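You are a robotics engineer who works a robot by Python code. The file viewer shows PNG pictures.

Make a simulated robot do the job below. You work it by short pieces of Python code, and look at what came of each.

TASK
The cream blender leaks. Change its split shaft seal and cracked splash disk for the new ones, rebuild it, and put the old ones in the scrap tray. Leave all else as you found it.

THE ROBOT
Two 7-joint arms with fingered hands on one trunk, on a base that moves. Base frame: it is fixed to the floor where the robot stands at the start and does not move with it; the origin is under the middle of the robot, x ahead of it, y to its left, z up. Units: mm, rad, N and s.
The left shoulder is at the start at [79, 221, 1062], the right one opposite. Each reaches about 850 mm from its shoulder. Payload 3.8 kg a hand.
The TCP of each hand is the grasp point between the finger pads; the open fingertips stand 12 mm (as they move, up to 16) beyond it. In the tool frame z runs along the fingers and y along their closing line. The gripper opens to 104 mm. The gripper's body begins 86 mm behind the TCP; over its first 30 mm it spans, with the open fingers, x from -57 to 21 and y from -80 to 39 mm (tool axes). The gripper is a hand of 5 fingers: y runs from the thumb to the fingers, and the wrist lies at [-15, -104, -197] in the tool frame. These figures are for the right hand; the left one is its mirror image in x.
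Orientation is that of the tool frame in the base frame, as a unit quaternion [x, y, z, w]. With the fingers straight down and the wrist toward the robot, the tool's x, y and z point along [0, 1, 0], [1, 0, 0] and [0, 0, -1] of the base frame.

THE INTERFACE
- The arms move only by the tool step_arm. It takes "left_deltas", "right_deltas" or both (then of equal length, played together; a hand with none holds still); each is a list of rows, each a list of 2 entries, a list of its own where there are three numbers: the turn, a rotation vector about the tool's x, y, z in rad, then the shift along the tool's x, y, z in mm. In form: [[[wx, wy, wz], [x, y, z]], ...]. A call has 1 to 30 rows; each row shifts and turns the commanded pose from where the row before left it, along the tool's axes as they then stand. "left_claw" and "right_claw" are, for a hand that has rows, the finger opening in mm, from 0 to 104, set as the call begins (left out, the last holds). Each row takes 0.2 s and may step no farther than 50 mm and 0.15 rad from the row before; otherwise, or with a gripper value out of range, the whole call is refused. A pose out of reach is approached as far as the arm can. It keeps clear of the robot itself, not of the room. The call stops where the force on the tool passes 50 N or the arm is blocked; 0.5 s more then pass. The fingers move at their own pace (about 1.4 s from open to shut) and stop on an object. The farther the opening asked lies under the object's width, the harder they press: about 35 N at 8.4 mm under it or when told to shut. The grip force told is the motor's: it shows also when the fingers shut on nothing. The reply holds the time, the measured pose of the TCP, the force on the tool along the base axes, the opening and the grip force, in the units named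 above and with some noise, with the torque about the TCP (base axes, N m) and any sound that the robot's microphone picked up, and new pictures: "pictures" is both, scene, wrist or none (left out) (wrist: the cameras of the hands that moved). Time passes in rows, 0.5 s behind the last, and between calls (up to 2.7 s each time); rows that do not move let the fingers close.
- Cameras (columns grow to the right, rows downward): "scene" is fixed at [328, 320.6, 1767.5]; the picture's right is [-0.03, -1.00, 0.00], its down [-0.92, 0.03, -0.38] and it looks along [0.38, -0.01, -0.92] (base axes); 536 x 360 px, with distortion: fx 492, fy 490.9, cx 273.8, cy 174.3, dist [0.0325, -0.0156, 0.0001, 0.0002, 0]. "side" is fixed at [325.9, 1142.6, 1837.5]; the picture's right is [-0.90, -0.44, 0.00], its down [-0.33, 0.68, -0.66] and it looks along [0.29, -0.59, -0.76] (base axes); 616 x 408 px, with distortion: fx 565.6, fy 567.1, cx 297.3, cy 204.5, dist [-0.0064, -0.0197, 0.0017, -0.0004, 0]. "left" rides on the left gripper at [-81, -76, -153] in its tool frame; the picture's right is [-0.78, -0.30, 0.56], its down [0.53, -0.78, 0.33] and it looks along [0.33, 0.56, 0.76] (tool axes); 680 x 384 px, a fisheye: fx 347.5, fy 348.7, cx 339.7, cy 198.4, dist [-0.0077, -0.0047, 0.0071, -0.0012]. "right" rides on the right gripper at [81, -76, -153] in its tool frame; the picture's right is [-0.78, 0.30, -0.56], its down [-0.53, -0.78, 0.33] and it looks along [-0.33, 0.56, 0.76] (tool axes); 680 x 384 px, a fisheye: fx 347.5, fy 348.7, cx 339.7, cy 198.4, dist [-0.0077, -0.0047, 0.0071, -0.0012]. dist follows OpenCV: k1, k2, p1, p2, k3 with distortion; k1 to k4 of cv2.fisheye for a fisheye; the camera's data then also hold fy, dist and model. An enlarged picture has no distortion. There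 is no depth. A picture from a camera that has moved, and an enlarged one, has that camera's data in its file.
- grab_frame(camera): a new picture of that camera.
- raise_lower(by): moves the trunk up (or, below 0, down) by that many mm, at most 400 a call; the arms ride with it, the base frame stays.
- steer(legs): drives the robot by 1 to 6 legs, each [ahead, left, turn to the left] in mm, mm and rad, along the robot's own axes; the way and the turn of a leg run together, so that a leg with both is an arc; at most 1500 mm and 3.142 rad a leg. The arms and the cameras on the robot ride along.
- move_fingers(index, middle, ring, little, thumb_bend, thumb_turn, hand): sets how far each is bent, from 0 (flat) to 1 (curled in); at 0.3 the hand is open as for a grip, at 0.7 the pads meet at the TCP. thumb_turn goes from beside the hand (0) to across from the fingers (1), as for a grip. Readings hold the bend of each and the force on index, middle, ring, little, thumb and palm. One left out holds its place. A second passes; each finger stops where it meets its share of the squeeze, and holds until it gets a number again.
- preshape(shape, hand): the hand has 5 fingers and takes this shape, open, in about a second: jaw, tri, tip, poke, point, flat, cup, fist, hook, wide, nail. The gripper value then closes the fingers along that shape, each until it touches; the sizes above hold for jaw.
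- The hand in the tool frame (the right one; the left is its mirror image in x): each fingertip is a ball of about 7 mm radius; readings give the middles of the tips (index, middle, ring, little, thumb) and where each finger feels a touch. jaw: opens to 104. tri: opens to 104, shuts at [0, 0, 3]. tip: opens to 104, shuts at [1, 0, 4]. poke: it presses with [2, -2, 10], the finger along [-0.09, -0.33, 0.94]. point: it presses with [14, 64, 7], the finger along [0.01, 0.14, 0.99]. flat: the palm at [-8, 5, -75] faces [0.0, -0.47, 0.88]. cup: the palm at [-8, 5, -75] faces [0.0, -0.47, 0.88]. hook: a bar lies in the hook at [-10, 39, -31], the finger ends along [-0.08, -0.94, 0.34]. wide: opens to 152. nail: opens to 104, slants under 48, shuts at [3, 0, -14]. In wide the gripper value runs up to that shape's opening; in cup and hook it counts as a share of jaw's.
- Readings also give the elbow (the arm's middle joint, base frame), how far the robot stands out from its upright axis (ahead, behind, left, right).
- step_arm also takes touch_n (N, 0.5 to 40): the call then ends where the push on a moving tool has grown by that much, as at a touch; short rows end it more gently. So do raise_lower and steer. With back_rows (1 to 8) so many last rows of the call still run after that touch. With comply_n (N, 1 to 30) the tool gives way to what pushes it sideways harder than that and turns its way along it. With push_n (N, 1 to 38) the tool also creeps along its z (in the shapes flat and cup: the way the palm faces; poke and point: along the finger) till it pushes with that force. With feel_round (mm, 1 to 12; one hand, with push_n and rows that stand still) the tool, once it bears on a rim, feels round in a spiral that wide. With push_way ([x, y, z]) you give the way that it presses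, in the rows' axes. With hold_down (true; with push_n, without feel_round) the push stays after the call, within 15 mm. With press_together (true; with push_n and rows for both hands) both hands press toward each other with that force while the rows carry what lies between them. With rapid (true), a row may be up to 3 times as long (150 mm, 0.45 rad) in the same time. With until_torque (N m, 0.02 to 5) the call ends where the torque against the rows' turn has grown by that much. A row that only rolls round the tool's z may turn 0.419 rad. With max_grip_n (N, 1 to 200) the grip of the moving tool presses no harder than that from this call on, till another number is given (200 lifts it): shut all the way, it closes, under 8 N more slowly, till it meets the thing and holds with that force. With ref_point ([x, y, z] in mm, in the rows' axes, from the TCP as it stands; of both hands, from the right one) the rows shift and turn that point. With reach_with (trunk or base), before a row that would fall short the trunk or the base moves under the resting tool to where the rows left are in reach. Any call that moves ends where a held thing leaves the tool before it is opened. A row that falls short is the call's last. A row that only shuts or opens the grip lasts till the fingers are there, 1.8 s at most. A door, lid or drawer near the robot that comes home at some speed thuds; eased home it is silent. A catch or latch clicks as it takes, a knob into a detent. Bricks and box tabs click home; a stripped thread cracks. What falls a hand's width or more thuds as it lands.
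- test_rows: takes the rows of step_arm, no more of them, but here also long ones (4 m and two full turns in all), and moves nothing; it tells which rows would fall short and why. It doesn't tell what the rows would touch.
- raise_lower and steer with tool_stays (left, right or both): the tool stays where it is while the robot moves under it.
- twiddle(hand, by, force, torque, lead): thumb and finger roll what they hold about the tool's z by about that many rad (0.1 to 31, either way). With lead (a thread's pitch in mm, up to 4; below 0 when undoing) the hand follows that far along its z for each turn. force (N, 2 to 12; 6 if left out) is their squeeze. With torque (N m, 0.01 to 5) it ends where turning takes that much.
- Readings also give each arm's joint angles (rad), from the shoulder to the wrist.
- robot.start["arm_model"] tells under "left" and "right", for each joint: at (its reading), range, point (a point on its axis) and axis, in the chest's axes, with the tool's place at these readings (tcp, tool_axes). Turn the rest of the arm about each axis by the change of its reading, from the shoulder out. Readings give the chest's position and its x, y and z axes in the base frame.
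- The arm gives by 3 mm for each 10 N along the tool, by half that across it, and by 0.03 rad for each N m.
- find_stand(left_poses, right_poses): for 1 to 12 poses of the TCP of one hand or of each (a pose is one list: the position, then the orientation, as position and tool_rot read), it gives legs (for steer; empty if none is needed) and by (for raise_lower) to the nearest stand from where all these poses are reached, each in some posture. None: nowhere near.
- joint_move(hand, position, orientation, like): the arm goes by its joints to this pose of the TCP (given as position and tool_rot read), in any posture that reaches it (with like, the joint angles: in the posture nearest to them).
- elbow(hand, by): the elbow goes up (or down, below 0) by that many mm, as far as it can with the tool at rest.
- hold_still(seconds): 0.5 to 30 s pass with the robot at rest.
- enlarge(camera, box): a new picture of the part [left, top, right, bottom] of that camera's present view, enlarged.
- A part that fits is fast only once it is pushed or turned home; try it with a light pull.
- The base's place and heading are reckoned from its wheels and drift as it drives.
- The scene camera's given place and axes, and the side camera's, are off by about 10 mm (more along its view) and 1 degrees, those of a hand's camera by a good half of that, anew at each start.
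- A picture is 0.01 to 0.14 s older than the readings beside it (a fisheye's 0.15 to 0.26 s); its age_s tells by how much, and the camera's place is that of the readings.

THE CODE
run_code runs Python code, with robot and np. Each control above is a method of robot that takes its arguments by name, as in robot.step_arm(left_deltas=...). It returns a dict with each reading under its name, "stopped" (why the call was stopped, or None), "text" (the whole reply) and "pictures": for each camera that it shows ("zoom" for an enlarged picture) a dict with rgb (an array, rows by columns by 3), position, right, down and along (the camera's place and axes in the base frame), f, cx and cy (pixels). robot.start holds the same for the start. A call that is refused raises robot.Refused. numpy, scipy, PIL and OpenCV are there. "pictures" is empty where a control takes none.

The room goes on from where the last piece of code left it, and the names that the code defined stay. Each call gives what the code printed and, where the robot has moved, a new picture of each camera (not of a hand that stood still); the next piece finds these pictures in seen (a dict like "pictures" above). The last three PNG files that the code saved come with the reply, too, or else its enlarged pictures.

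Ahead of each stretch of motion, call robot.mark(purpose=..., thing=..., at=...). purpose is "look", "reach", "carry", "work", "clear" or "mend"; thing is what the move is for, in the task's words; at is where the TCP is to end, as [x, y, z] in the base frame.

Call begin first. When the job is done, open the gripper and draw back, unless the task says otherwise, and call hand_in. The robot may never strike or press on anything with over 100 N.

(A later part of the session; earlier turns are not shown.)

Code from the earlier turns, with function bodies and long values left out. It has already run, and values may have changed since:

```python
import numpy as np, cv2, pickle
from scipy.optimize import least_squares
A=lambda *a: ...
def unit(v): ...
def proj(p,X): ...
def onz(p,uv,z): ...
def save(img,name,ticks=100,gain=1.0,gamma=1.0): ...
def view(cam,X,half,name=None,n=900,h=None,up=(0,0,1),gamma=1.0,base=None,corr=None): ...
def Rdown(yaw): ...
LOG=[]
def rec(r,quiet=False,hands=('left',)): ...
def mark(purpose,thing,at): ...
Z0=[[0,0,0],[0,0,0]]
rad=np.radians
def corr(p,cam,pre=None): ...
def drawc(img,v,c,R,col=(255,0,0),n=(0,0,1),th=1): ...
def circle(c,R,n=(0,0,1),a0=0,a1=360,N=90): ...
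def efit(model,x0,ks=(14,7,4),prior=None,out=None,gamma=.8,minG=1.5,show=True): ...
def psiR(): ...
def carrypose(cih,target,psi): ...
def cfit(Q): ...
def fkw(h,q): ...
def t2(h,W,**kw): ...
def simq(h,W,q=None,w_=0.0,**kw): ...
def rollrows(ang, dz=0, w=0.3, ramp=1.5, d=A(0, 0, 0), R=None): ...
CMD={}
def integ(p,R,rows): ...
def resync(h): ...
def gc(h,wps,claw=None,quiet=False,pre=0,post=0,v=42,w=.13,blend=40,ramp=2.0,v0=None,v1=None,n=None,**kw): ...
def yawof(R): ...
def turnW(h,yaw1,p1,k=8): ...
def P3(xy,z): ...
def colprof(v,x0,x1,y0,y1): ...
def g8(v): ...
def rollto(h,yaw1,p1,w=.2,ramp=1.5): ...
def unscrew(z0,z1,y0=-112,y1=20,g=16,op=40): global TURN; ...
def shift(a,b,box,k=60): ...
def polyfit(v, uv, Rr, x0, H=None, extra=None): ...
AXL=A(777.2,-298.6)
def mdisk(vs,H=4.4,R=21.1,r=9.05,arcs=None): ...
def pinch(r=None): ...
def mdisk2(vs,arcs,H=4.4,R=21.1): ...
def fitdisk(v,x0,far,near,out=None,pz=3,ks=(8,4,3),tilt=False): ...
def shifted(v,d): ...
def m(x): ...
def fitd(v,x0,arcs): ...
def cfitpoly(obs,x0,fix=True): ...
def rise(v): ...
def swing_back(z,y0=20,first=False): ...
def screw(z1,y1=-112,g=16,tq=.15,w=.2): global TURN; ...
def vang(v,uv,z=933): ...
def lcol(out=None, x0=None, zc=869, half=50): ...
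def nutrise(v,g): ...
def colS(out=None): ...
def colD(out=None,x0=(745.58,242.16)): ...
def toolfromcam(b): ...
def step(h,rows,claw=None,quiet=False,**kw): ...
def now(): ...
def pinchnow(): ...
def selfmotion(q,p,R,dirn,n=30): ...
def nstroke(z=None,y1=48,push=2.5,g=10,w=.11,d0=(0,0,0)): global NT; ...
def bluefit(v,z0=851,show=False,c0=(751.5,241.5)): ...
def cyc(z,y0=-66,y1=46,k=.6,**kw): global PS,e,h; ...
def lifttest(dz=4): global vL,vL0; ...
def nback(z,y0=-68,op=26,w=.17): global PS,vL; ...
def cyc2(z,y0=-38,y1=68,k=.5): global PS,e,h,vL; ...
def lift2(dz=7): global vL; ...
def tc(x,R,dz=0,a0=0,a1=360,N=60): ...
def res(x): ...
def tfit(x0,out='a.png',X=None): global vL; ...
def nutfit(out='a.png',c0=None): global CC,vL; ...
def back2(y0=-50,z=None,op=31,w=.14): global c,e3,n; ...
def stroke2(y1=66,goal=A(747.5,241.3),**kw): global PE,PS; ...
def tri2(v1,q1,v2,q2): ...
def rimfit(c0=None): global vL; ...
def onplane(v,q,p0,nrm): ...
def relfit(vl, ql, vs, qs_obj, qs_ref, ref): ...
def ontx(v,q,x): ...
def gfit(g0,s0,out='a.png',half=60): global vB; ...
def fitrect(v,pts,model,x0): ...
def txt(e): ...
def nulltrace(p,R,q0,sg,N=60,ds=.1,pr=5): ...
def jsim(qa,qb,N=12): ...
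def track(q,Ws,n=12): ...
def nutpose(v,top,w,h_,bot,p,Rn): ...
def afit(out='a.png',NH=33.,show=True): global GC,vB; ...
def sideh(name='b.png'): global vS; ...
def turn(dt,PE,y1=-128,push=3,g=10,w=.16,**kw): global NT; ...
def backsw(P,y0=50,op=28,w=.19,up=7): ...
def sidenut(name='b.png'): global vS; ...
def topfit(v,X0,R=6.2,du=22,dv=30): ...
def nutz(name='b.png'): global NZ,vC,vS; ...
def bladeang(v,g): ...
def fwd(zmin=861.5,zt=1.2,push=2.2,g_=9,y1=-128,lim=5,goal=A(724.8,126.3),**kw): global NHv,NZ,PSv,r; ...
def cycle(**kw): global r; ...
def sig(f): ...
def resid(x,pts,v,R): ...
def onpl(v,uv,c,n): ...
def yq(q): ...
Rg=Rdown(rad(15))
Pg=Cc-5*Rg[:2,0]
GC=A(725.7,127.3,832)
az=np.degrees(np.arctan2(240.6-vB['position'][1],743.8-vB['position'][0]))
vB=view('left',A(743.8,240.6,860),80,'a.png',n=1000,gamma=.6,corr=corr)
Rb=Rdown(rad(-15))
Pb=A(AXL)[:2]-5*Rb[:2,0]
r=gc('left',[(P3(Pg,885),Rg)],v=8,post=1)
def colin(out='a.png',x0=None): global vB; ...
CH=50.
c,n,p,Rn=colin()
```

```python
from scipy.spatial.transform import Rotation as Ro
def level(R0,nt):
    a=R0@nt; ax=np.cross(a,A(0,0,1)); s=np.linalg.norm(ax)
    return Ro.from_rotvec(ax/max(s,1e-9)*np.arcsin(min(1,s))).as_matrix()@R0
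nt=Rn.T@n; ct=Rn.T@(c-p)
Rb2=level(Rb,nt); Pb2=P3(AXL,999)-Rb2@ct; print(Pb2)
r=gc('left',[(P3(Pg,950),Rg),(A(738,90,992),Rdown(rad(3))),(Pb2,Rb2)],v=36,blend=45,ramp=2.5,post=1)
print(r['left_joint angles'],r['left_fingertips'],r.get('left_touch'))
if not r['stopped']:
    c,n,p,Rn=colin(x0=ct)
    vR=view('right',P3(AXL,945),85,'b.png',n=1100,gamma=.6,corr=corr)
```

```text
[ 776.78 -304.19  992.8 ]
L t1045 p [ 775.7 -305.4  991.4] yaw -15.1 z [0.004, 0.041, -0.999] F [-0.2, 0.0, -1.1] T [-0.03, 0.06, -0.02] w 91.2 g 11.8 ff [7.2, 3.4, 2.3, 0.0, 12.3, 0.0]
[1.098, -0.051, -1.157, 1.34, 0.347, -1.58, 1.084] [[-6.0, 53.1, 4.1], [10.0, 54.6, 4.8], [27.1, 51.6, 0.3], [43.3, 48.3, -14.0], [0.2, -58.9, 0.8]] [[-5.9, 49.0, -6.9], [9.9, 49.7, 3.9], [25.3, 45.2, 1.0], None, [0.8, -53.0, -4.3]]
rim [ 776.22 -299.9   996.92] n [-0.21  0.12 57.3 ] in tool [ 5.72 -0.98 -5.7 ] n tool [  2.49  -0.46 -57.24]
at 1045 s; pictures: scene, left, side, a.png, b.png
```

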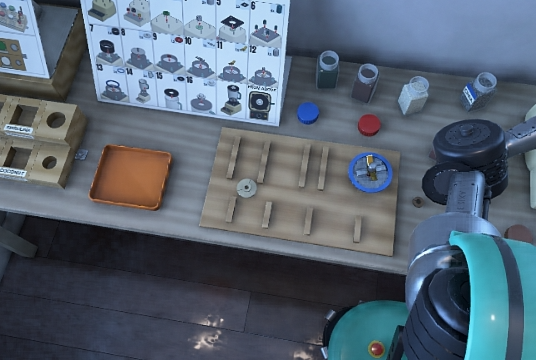

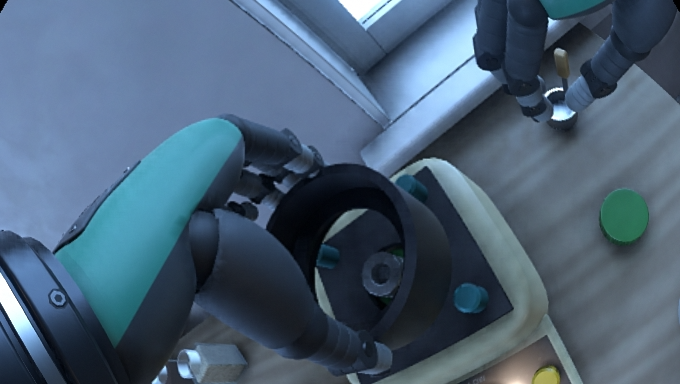

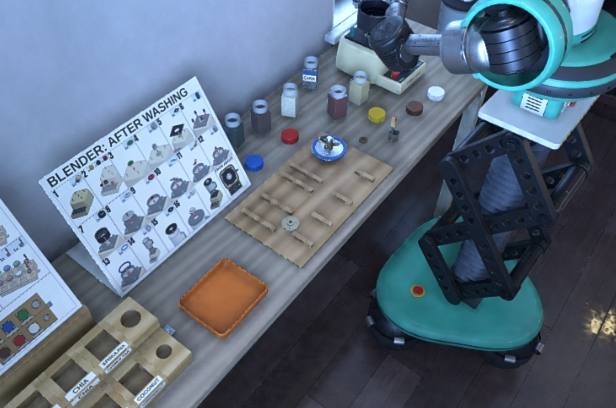

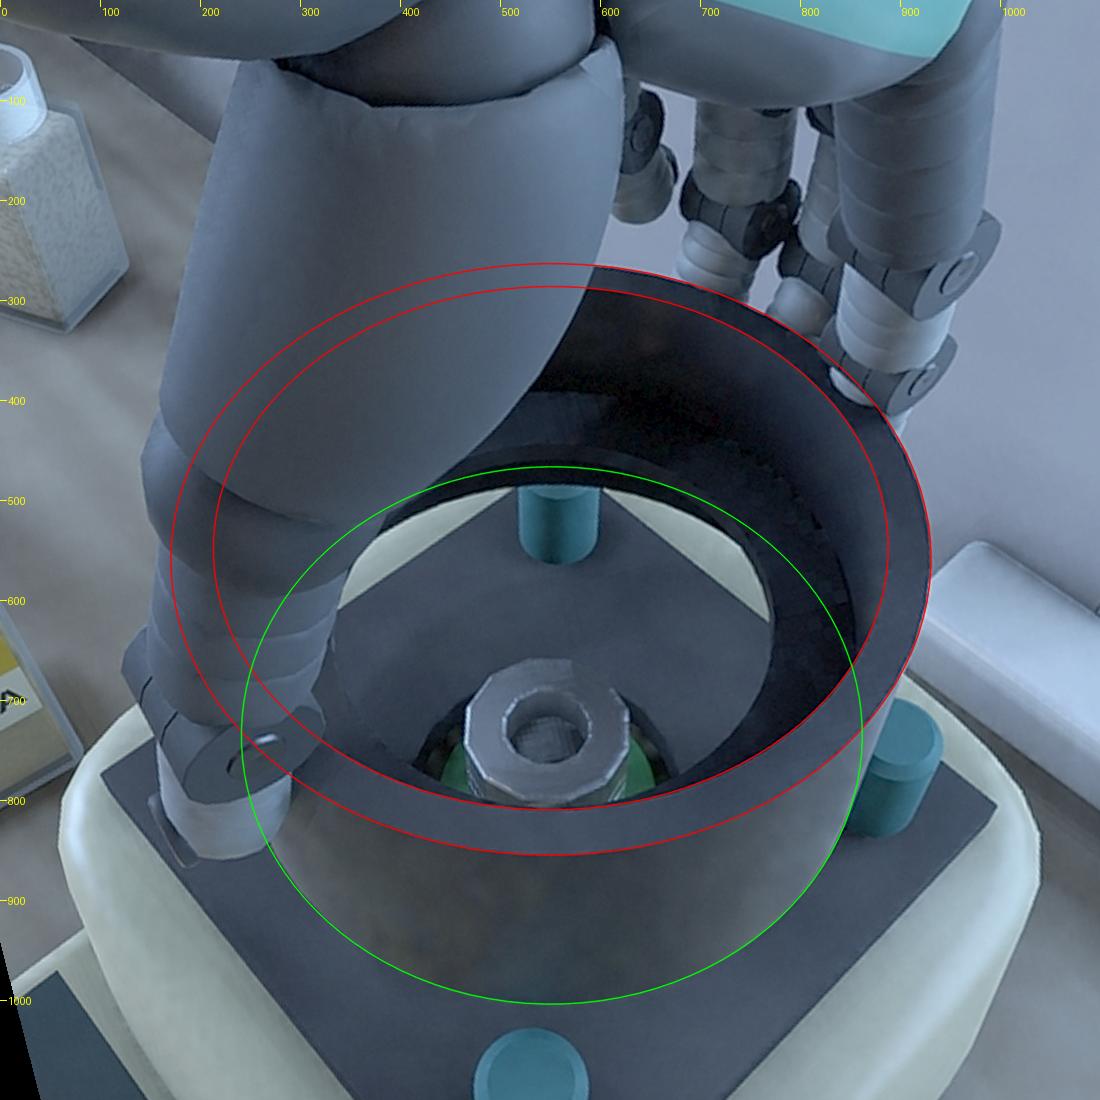

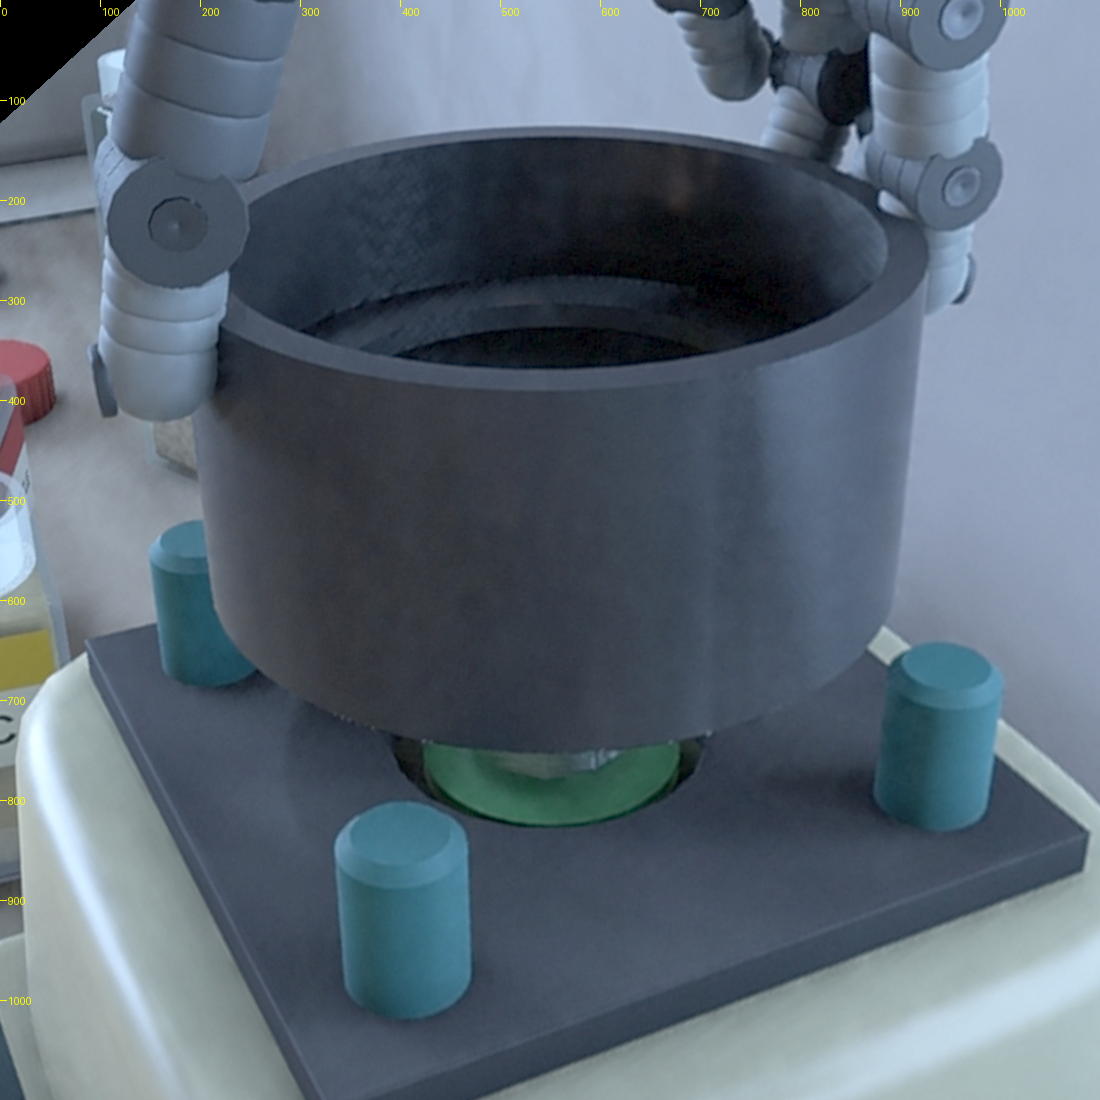

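```python
print('coupler',onz(vB,A([[547.5,729]]),933),'posts',onz(vB,A([[531,1078],[893,735]]),937))
pl=onz(vR,A([[403,836],[946,668],[197,540]]),937); print('posts R',pl, 'centre',(pl[1]+pl[2])/2)
def colR(x0,out='b.png'):
    global vR
    vR=view('right',P3(AXL,945),85,n=1100,gamma=.6,corr=corr)
    az=np.degrees(np.arctan2(x0[1]-vR['position'][1],x0[0]-vR['position'][0]))
    def mdl(x):
        n=unit(A(x[3]/100,x[4]/100,1))
        return [(vR,circle(x[:3],52.2,n=n,a0=az-45,a1=az+50,N=50)),(vR,circle(x[:3],46.5,n=n,a0=az+120,a1=az+280,N=80)),(vR,circle(x[:3],52.2,n=n,a0=az+130,a1=az+270,N=60)),(vR,circle(x[:3]-n*CH,52.2,n=n,a0=az+115,a1=az+250,N=60))]
    x=efit(mdl,np.r_[x0,0,0],ks=(24,12,6,3),show=False); n=unit(A(x[3]/100,x[4]/100,1))
    im=g8(vR).copy(); drawc(im,vR,x[:3],52.2,n=n); drawc(im,vR,x[:3],46.5,n=n); drawc(im,vR,x[:3]-n*CH,52.2,n=n,col=(0,255,0)); save(im,out)
    print('R: rim',x[:3],'n',n*57.3,'bottom',x[:3]-n*CH); return x[:3],n
cR,nR=colR(c)
```

```text
coupler [[ 777.39 -298.55  933.  ]] posts [[ 725.59 -331.58  937.  ]
 [ 808.94 -350.29  937.  ]]
posts R [[ 724.86 -333.07  937.  ]
 [ 808.94 -351.64  937.  ]
 [ 742.98 -248.53  937.  ]] centre [ 775.96 -300.09  937.  ]
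R: rim [ 775.62 -300.33  996.95] n [-0.21  0.55 57.3 ] bottom [ 775.8  -300.81  946.95]
at 1045 s; pictures: b.png
```

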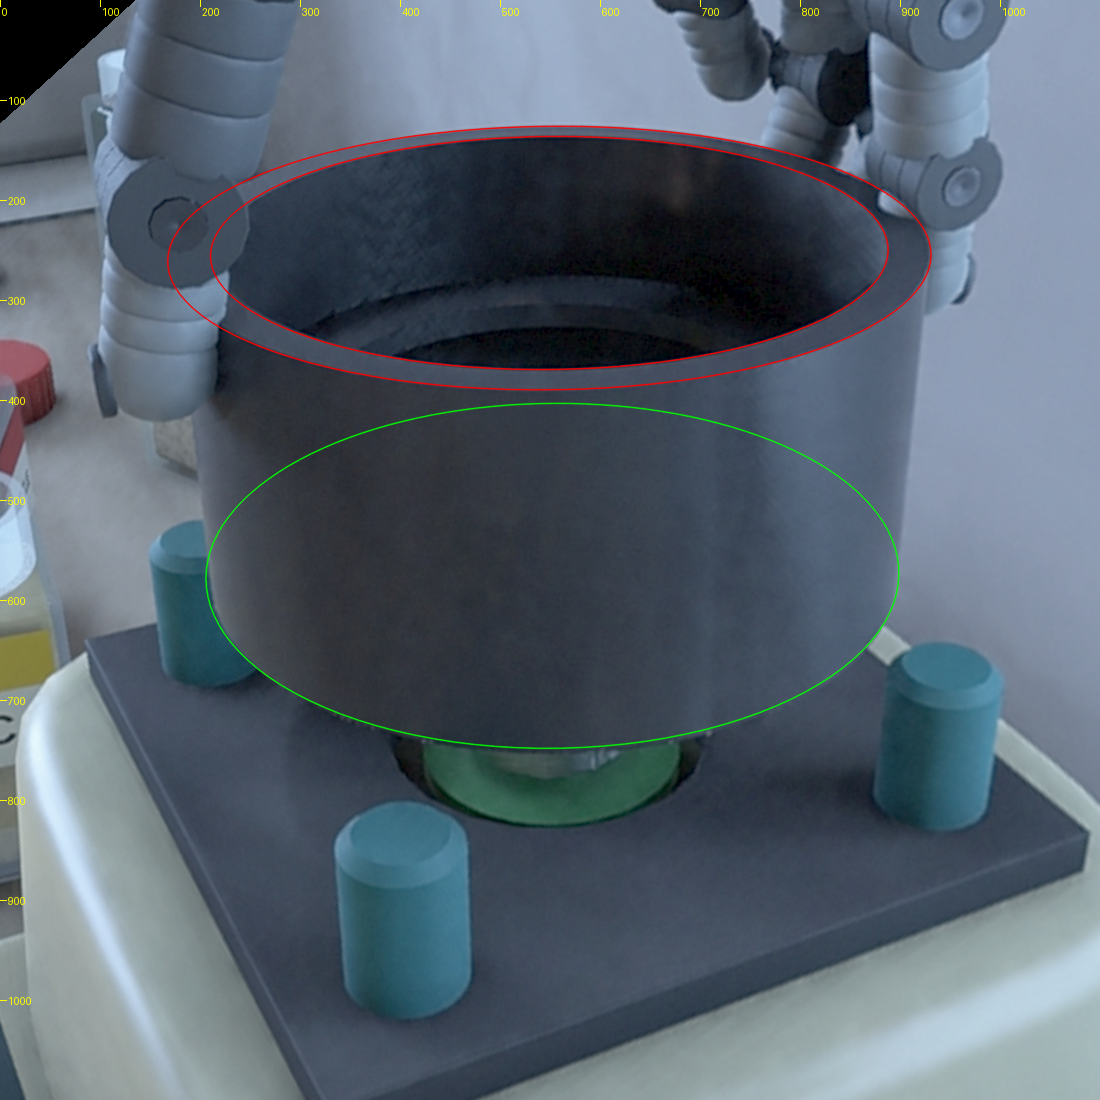

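```python
mark('carry','collar',(777,-303,956))
p0,R0=CMD['left']
r=gc('left',[(p0+A(.6,1.0,-6),R0),(p0+A(.6,1.0,-39),R0)],v=3.2,blend=3,ramp=1.5,touch_n=3.0)
print(r['left_fingertips'])
cR,nR=colR(A(776,-300,962))
```

```text
L t1048 p [ 775.6 -305.3  959.6] yaw -15.1 z [0.004, 0.041, -0.999] F [0.2, 0.0, -0.6] T [0.01, 0.0, 0.03] w 91.1 g 11.5 ff [6.9, 3.4, 1.4, 0.1, 11.3, 0.1]
   stopped: stopped in row 13 (left hand): the force on the tool changed by as much as was asked; the commanded pose now lies on the row's line, as far along as the tool got []
[[-6.2, 54.0, 3.8], [10.0, 54.6, 4.8], [27.1, 51.6, 0.3], [43.3, 48.3, -14.0], [0.2, -58.9, 0.8]]
R: rim [ 776.94 -297.08  962.35] n [ 0.81  1.33 57.28] bottom [ 776.23 -298.24  912.37]
at 1048 s; pictures: scene, left, side, b.png
```

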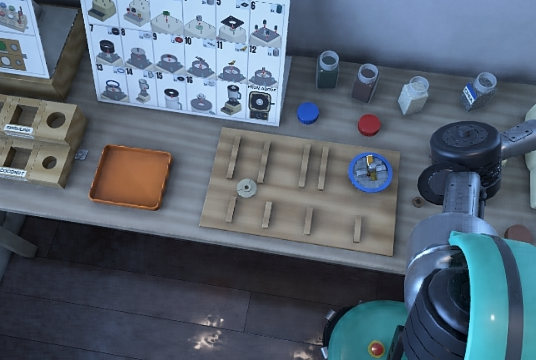

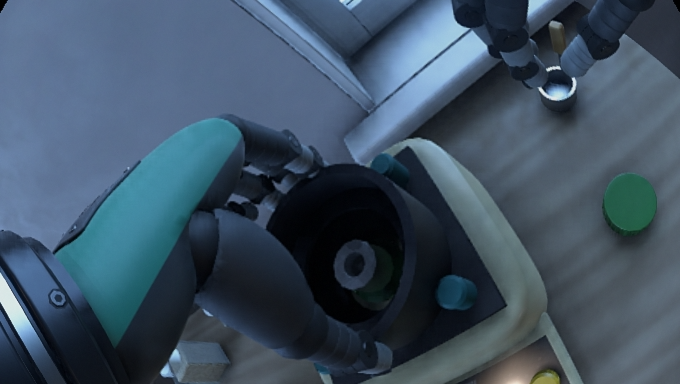

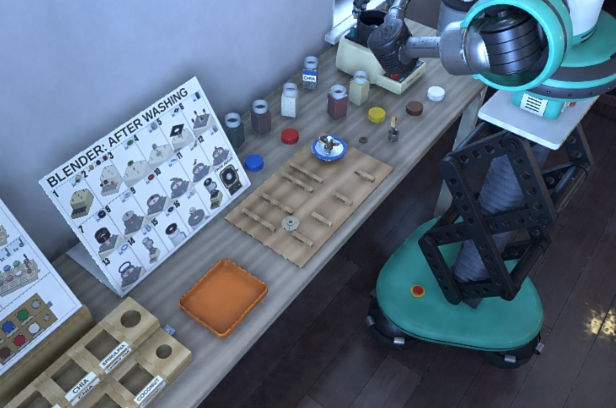

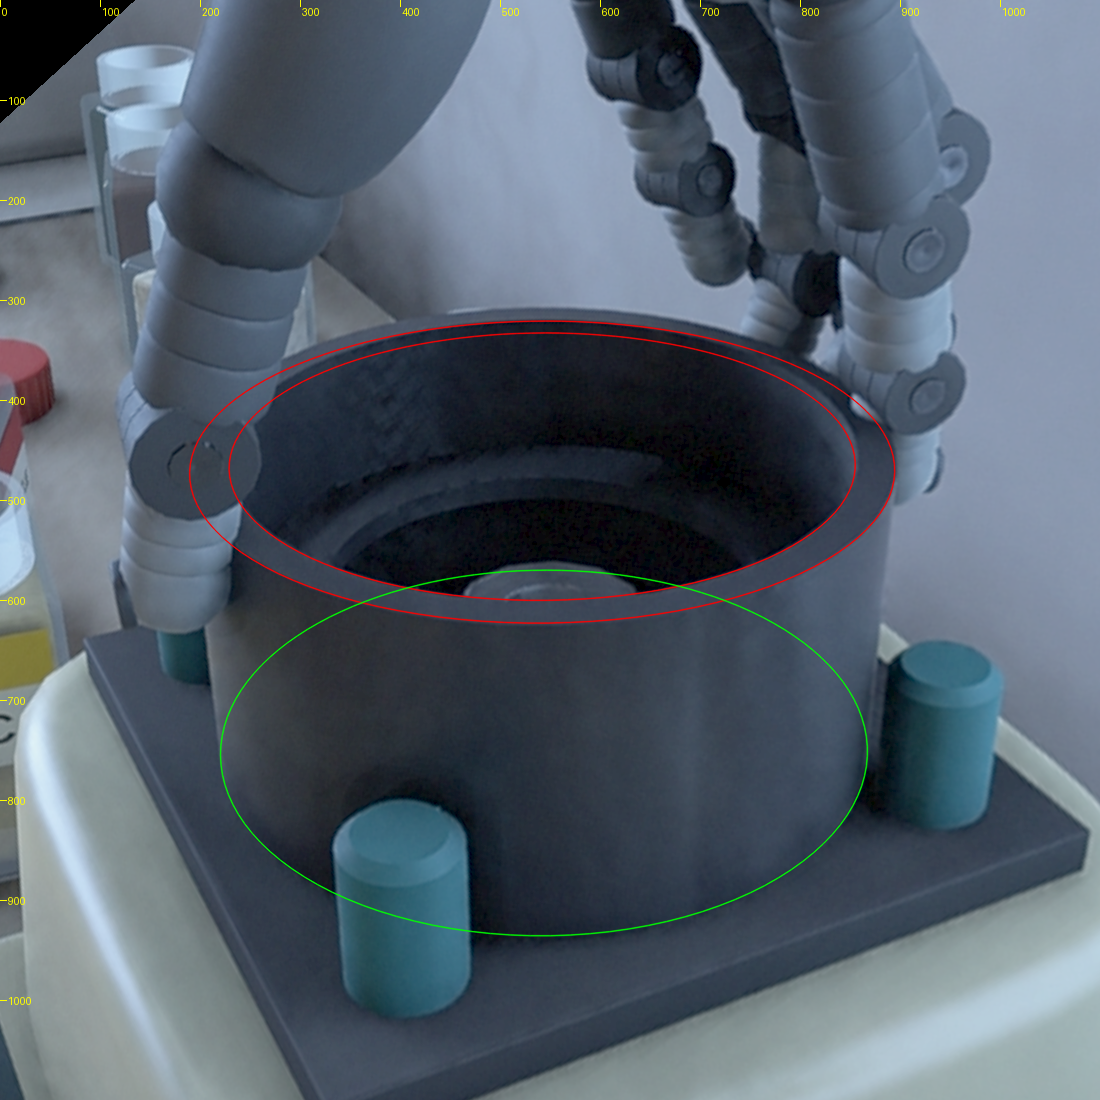

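```python
cR,nR=colR(A(775.8,-300.3,965.3))
# plate top height from post bottoms (near edge of the base circle)
for P,uv in ((pl[0],(407,1018)),(pl[1],(935,828))):
    d=unit((vR['position']-P)*A(1,1,0)); f=lambda z:(proj(vR,P3(P+d*8,z[0]))-A(uv))[1:]
    print('post foot z',least_squares(f,[912]).x)
c,n,p,Rn=colin(x0=ct)
```

```text
R: rim [ 775.59 -298.62  964.55] n [ 0.11  0.33 57.3 ] bottom [ 775.49 -298.9   914.56]
post foot z [913.25]
post foot z [913.5]
rim [ 776.24 -298.9   964.66] n [ 0.24  0.06 57.3 ] in tool [ 5.85 -0.94 -5.92] n tool [  2.43  -0.15 -57.25]
at 1048 s; pictures: b.png, a.png
```

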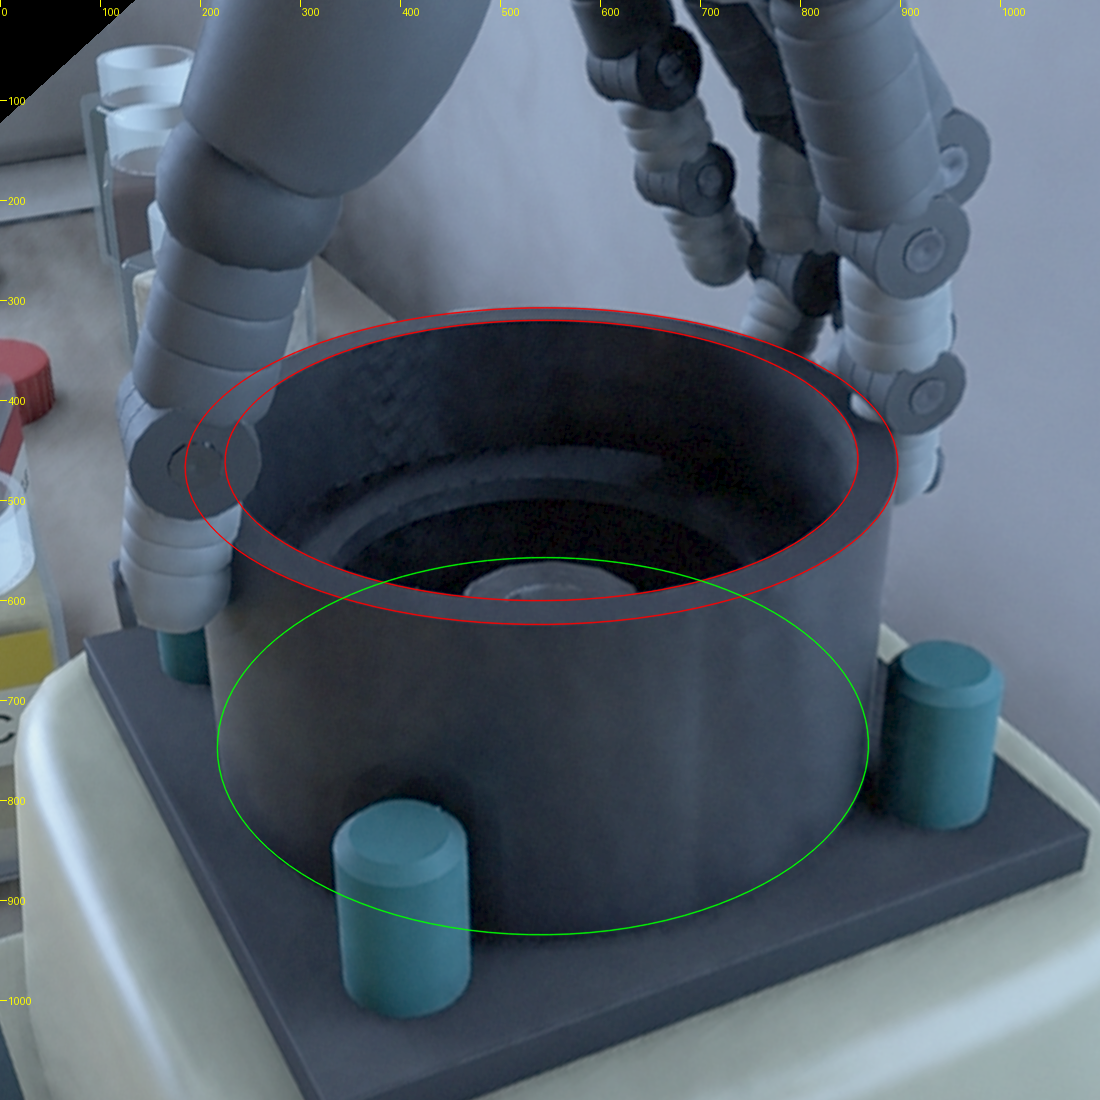

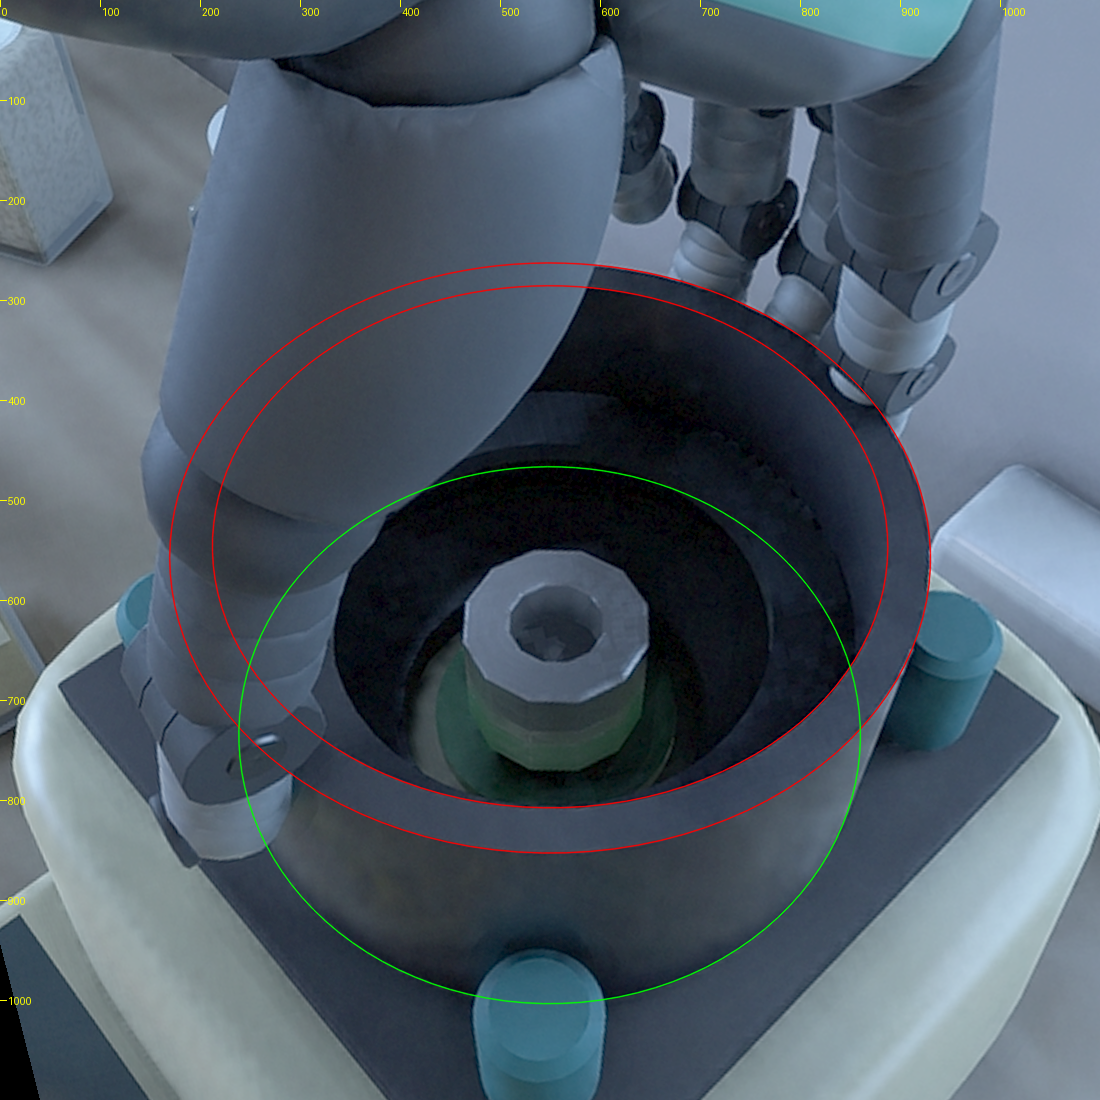

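```python
k=efit(lambda x:[(vB,circle(P3(x[:2],933),13.4,N=60))],A(777.2,-298.6),ks=(16,8,4),show=False); print(k,onz(vB,A([[555.5,624]]),933), 'collar',c)
for z in (931,933,935): print(z,onz(vB,A([[463,624],[649,624],[555.5,549],[555.5,703]]),z))
print('posts',onz(vB,A([[540,1007],[944,622]]),937))
pl=onz(vR,A([[401,834],[945,666]]),937); print(pl)
print(onz(vR,A([[549,562]]),933))
```

```text
[ 776.77 -298.24] [[ 778.21 -298.67  933.  ]] collar [ 776.24 -298.9   964.66]
931 [[ 770.86 -285.61  931.  ]
 [ 787.95 -310.3   931.  ]
 [ 792.04 -289.16  931.  ]
 [ 767.14 -306.29  931.  ]]
933 [[ 769.81 -286.53  933.  ]
 [ 786.7  -310.93  933.  ]
 [ 790.74 -290.04  933.  ]
 [ 766.14 -306.98  933.  ]]
935 [[ 768.76 -287.46  935.  ]
 [ 785.45 -311.57  935.  ]
 [ 789.44 -290.93  935.  ]
 [ 765.13 -307.66  935.  ]]
posts [[ 725.88 -332.27  937.  ]
 [ 810.73 -349.84  937.  ]]
[[ 724.86 -332.58  937.  ]
 [ 809.22 -351.22  937.  ]]
[[ 787.77 -285.53  933.  ]]
at 1048 s; pictures: none, as the robot has not moved
```

```python
for i in (84,86,133,134,150): print(LOG[i]['left_fingertips'],LOG[i]['left_gripper_width'])
p0,R0=CMD['left']
r=gc('left',[(p0+A(1.1,0,-.7),R0)],n=2,quiet=True)
mark('clear','collar',(775,-290,990))
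r=step('left',[Z0]*2,claw=120,quiet=True)
RN=Rdown(rad(-50)); NP=A(725.7,127.2); PN=NP-RN[:2,:2]@A(2.2,1.0)
mark('reach','blade plate by its nut',(round(PN[0]),round(PN[1]),860))
p0,R0=CMD['left']
r=gc('left',[(p0+A(0,0,32),R0),(A(745,-20,965),Rdown(rad(-35))),(P3(PN,884),RN)],v=40,blend=30,ramp=2.2)
print(r['left_joint angles'])
r=rec(robot.preshape(shape='tri',hand='left')); print(r['left_fingertips'])
cR,nR=colR(A(776,-299.3,964))
GC=A(725.5,127.3,832); g,n,e=afit(NH=31.5,out='a.png')
```

```text
[[-8.3, 18.2, 4.4], [9.2, 18.1, 3.6], [25.4, -3.8, -66.2], [37.4, -6.0, -71.4], [-1.3, -18.5, 2.9]] 20.2
[[-8.6, 16.3, 4.2], [8.7, 17.4, 2.3], [25.8, -3.6, -65.8], [37.7, -4.9, -70.1], [-0.5, -19.7, 2.1]] 22.0
[[-8.5, 17.9, 3.7], [7.9, 19.3, 3.4], [25.2, -6.7, -57.9], [35.6, -8.5, -64.5], [0.6, -19.7, 2.7]] 24.2
[[-7.9, 18.1, 3.9], [10.4, 17.7, 2.8], [25.6, -4.1, -66.1], [36.3, -5.9, -70.2], [0.6, -19.7, 2.7]] 22.3
[[-9.5, 16.4, 4.1], [9.0, 17.1, 3.4], [25.0, -4.3, -65.0], [36.9, -6.3, -70.1], [0.0, -20.2, 3.1]] 21.1
L t1054 p [724.7 129.6 883. ] yaw -49.9 z [0.002, 0.001, -1.0] F [-0.1, 0.5, 0.1] T [0.01, 0.04, -0.03] w 117.5 g 0.1 ff [0.0, 0.1, 0.1, 0.0, 0.0, 0.1]
[0.539, 1.573, -1.077, 2.14, 1.192, -0.442, 0.054]
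L t1055 p [724.9 129.5 882.7] yaw -49.9 z [0.002, 0.001, -1.0] F [-0.4, -0.2, -0.1] T [0.02, -0.02, 0.02] w 96.8 g 0.1 ff [0.0, 0.0, 0.1, 0.0, 0.0, 0.1]
[[-9.0, 58.4, 3.3], [8.6, 59.8, 4.1], [24.4, -7.1, -50.2], [35.9, -7.3, -57.1], [0.2, -59.5, 1.2]]
R: rim [ 776.55 -298.03  964.07] n [ 0.19  0.25 57.3 ] bottom [ 776.39 -298.25  914.07]
  gasket [724.88 128.54 832.17] nut [726.03 128.06 863.67] h~33.3 nut-pinch [  5.56   0.21 -17.94] tool [4.4  3.41] q2.9 CMD [723.37 126.55 884.  ]
at 1061 s; pictures: scene, left, side, b.png, a.png
```

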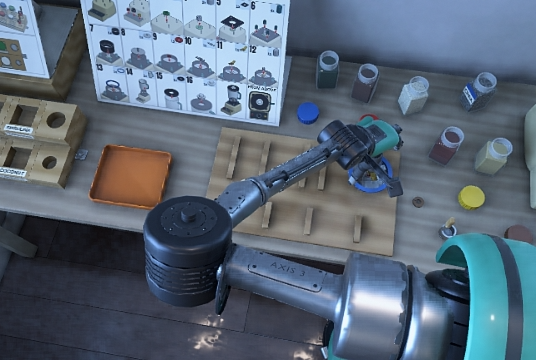

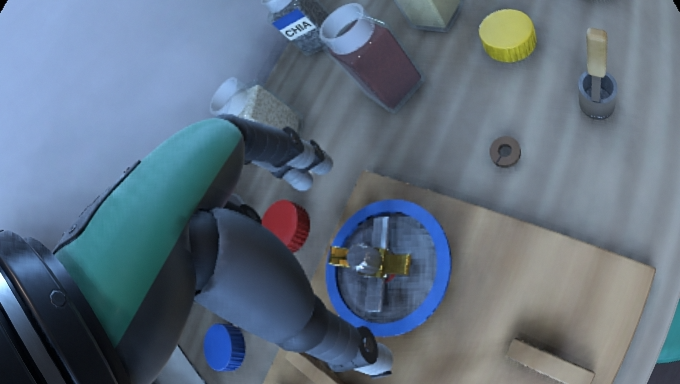

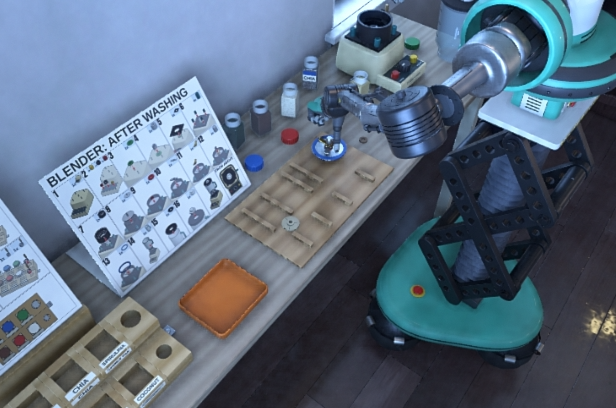

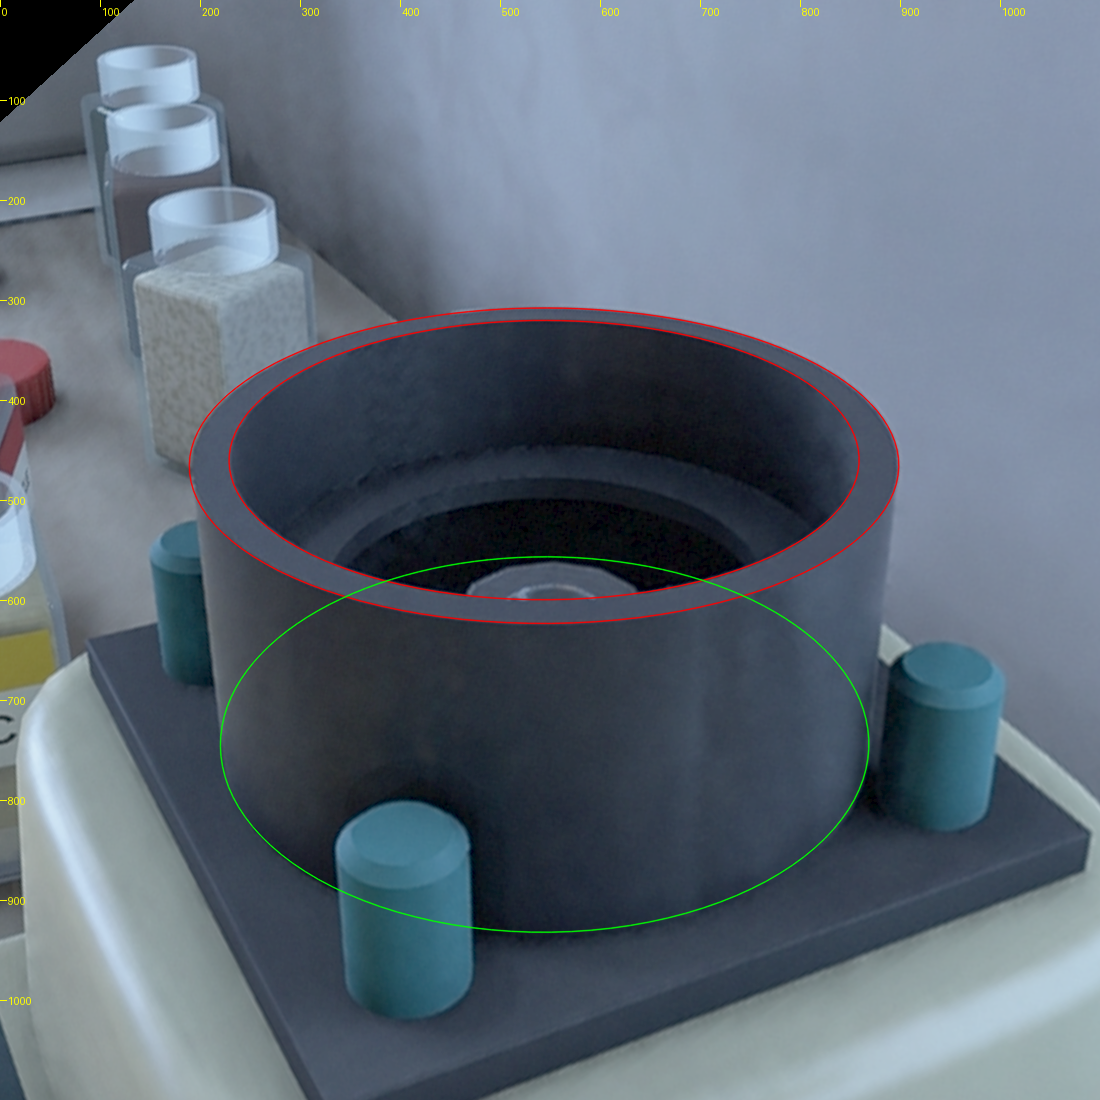

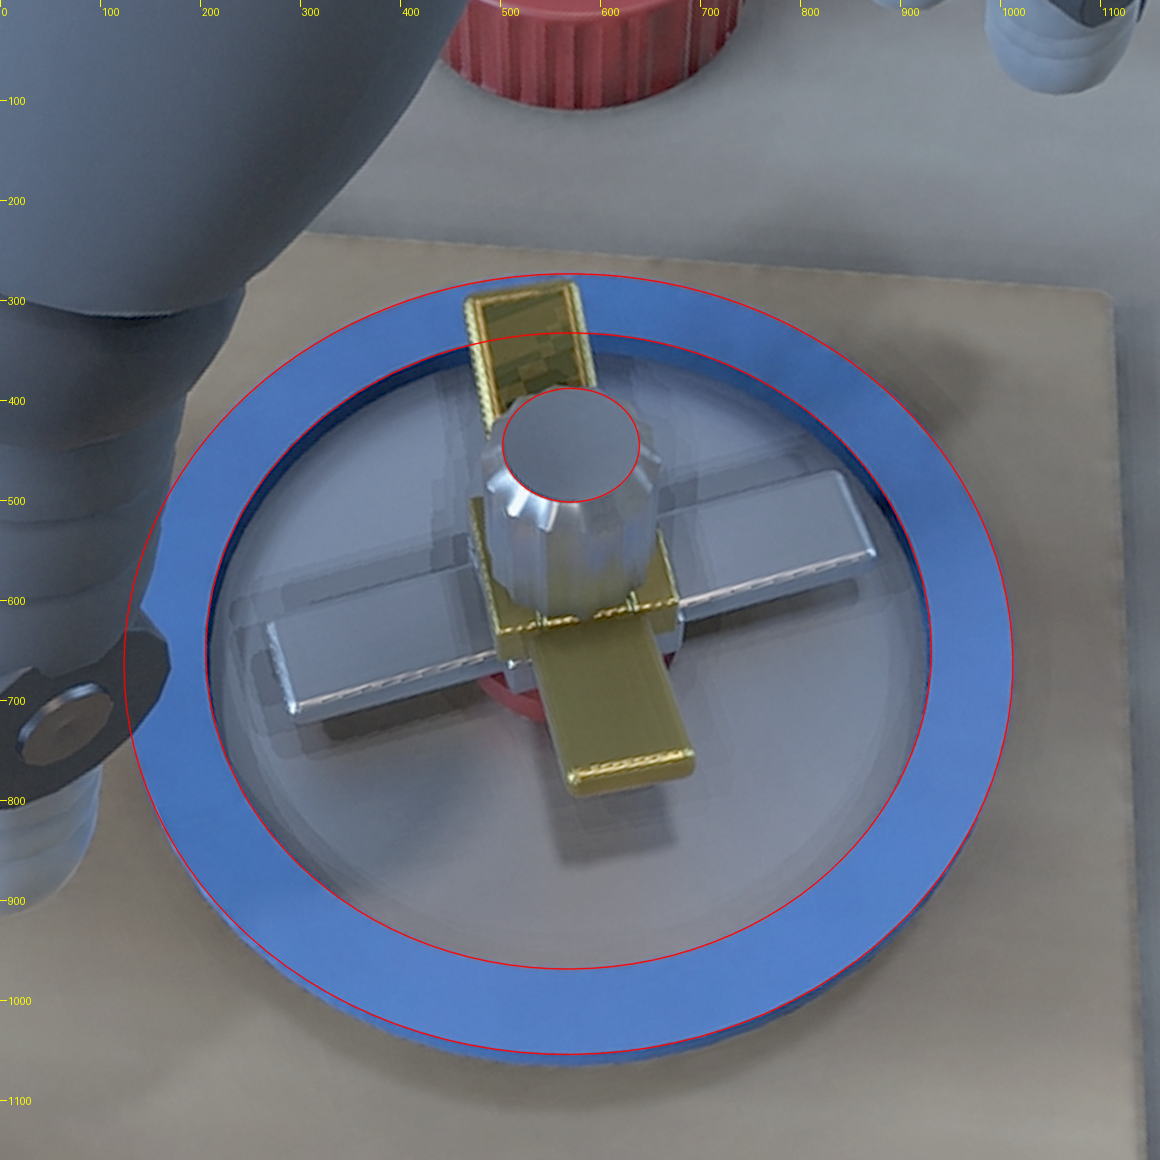

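```python
p,Rn=now(); e=Rn.T@(n-p); print(e,p)
d=Rn@A(e[0]-1.2,e[1]-2.4,0); p0,R0=CMD['left']; tgt=p0+d; tgt[2]=p0[2]-(p[2]-859.8)
r=gc('left',[(P3(tgt,876),R0),(tgt,R0)],claw=24,v=4.5,blend=4,ramp=2,post=1,pre=1); print(r['left_fingertips'])
g,n,e=afit(NH=31.5,out='a.png'); p,Rn=now(); print(Rn.T@(n-p))
vS=view('side',A(725,128,855),35,'b.png',n=700,corr=corr,gamma=.7)
```

```text
[-0.07  2.83 20.21] [724.17 130.28 883.87]
L t1067 p [723.6 125.3 859.4] yaw -49.9 z [0.002, 0.001, -1.0] F [0.2, 0.5, -0.1] T [0.03, 0.01, 0.0] w 22.1 g 0.0 ff [0.0, 0.0, 0.0, 0.0, 0.1, 0.0]
[[-9.6, 18.9, 4.3], [8.3, 19.0, 3.3], [24.8, -7.0, -55.2], [35.8, -8.2, -61.7], [0.1, -19.5, 3.4]]
  gasket [725.69 128.35 829.98] nut [726.81 127.9  861.48] h~33.0 nut-pinch [6.67 2.89 6.66] tool [6.96 2.08] q3.3 CMD [722.68 125.4  859.93]
[ 2.22  1.83 -2.79]
at 1067 s; pictures: scene, left, side, a.png, b.png
```

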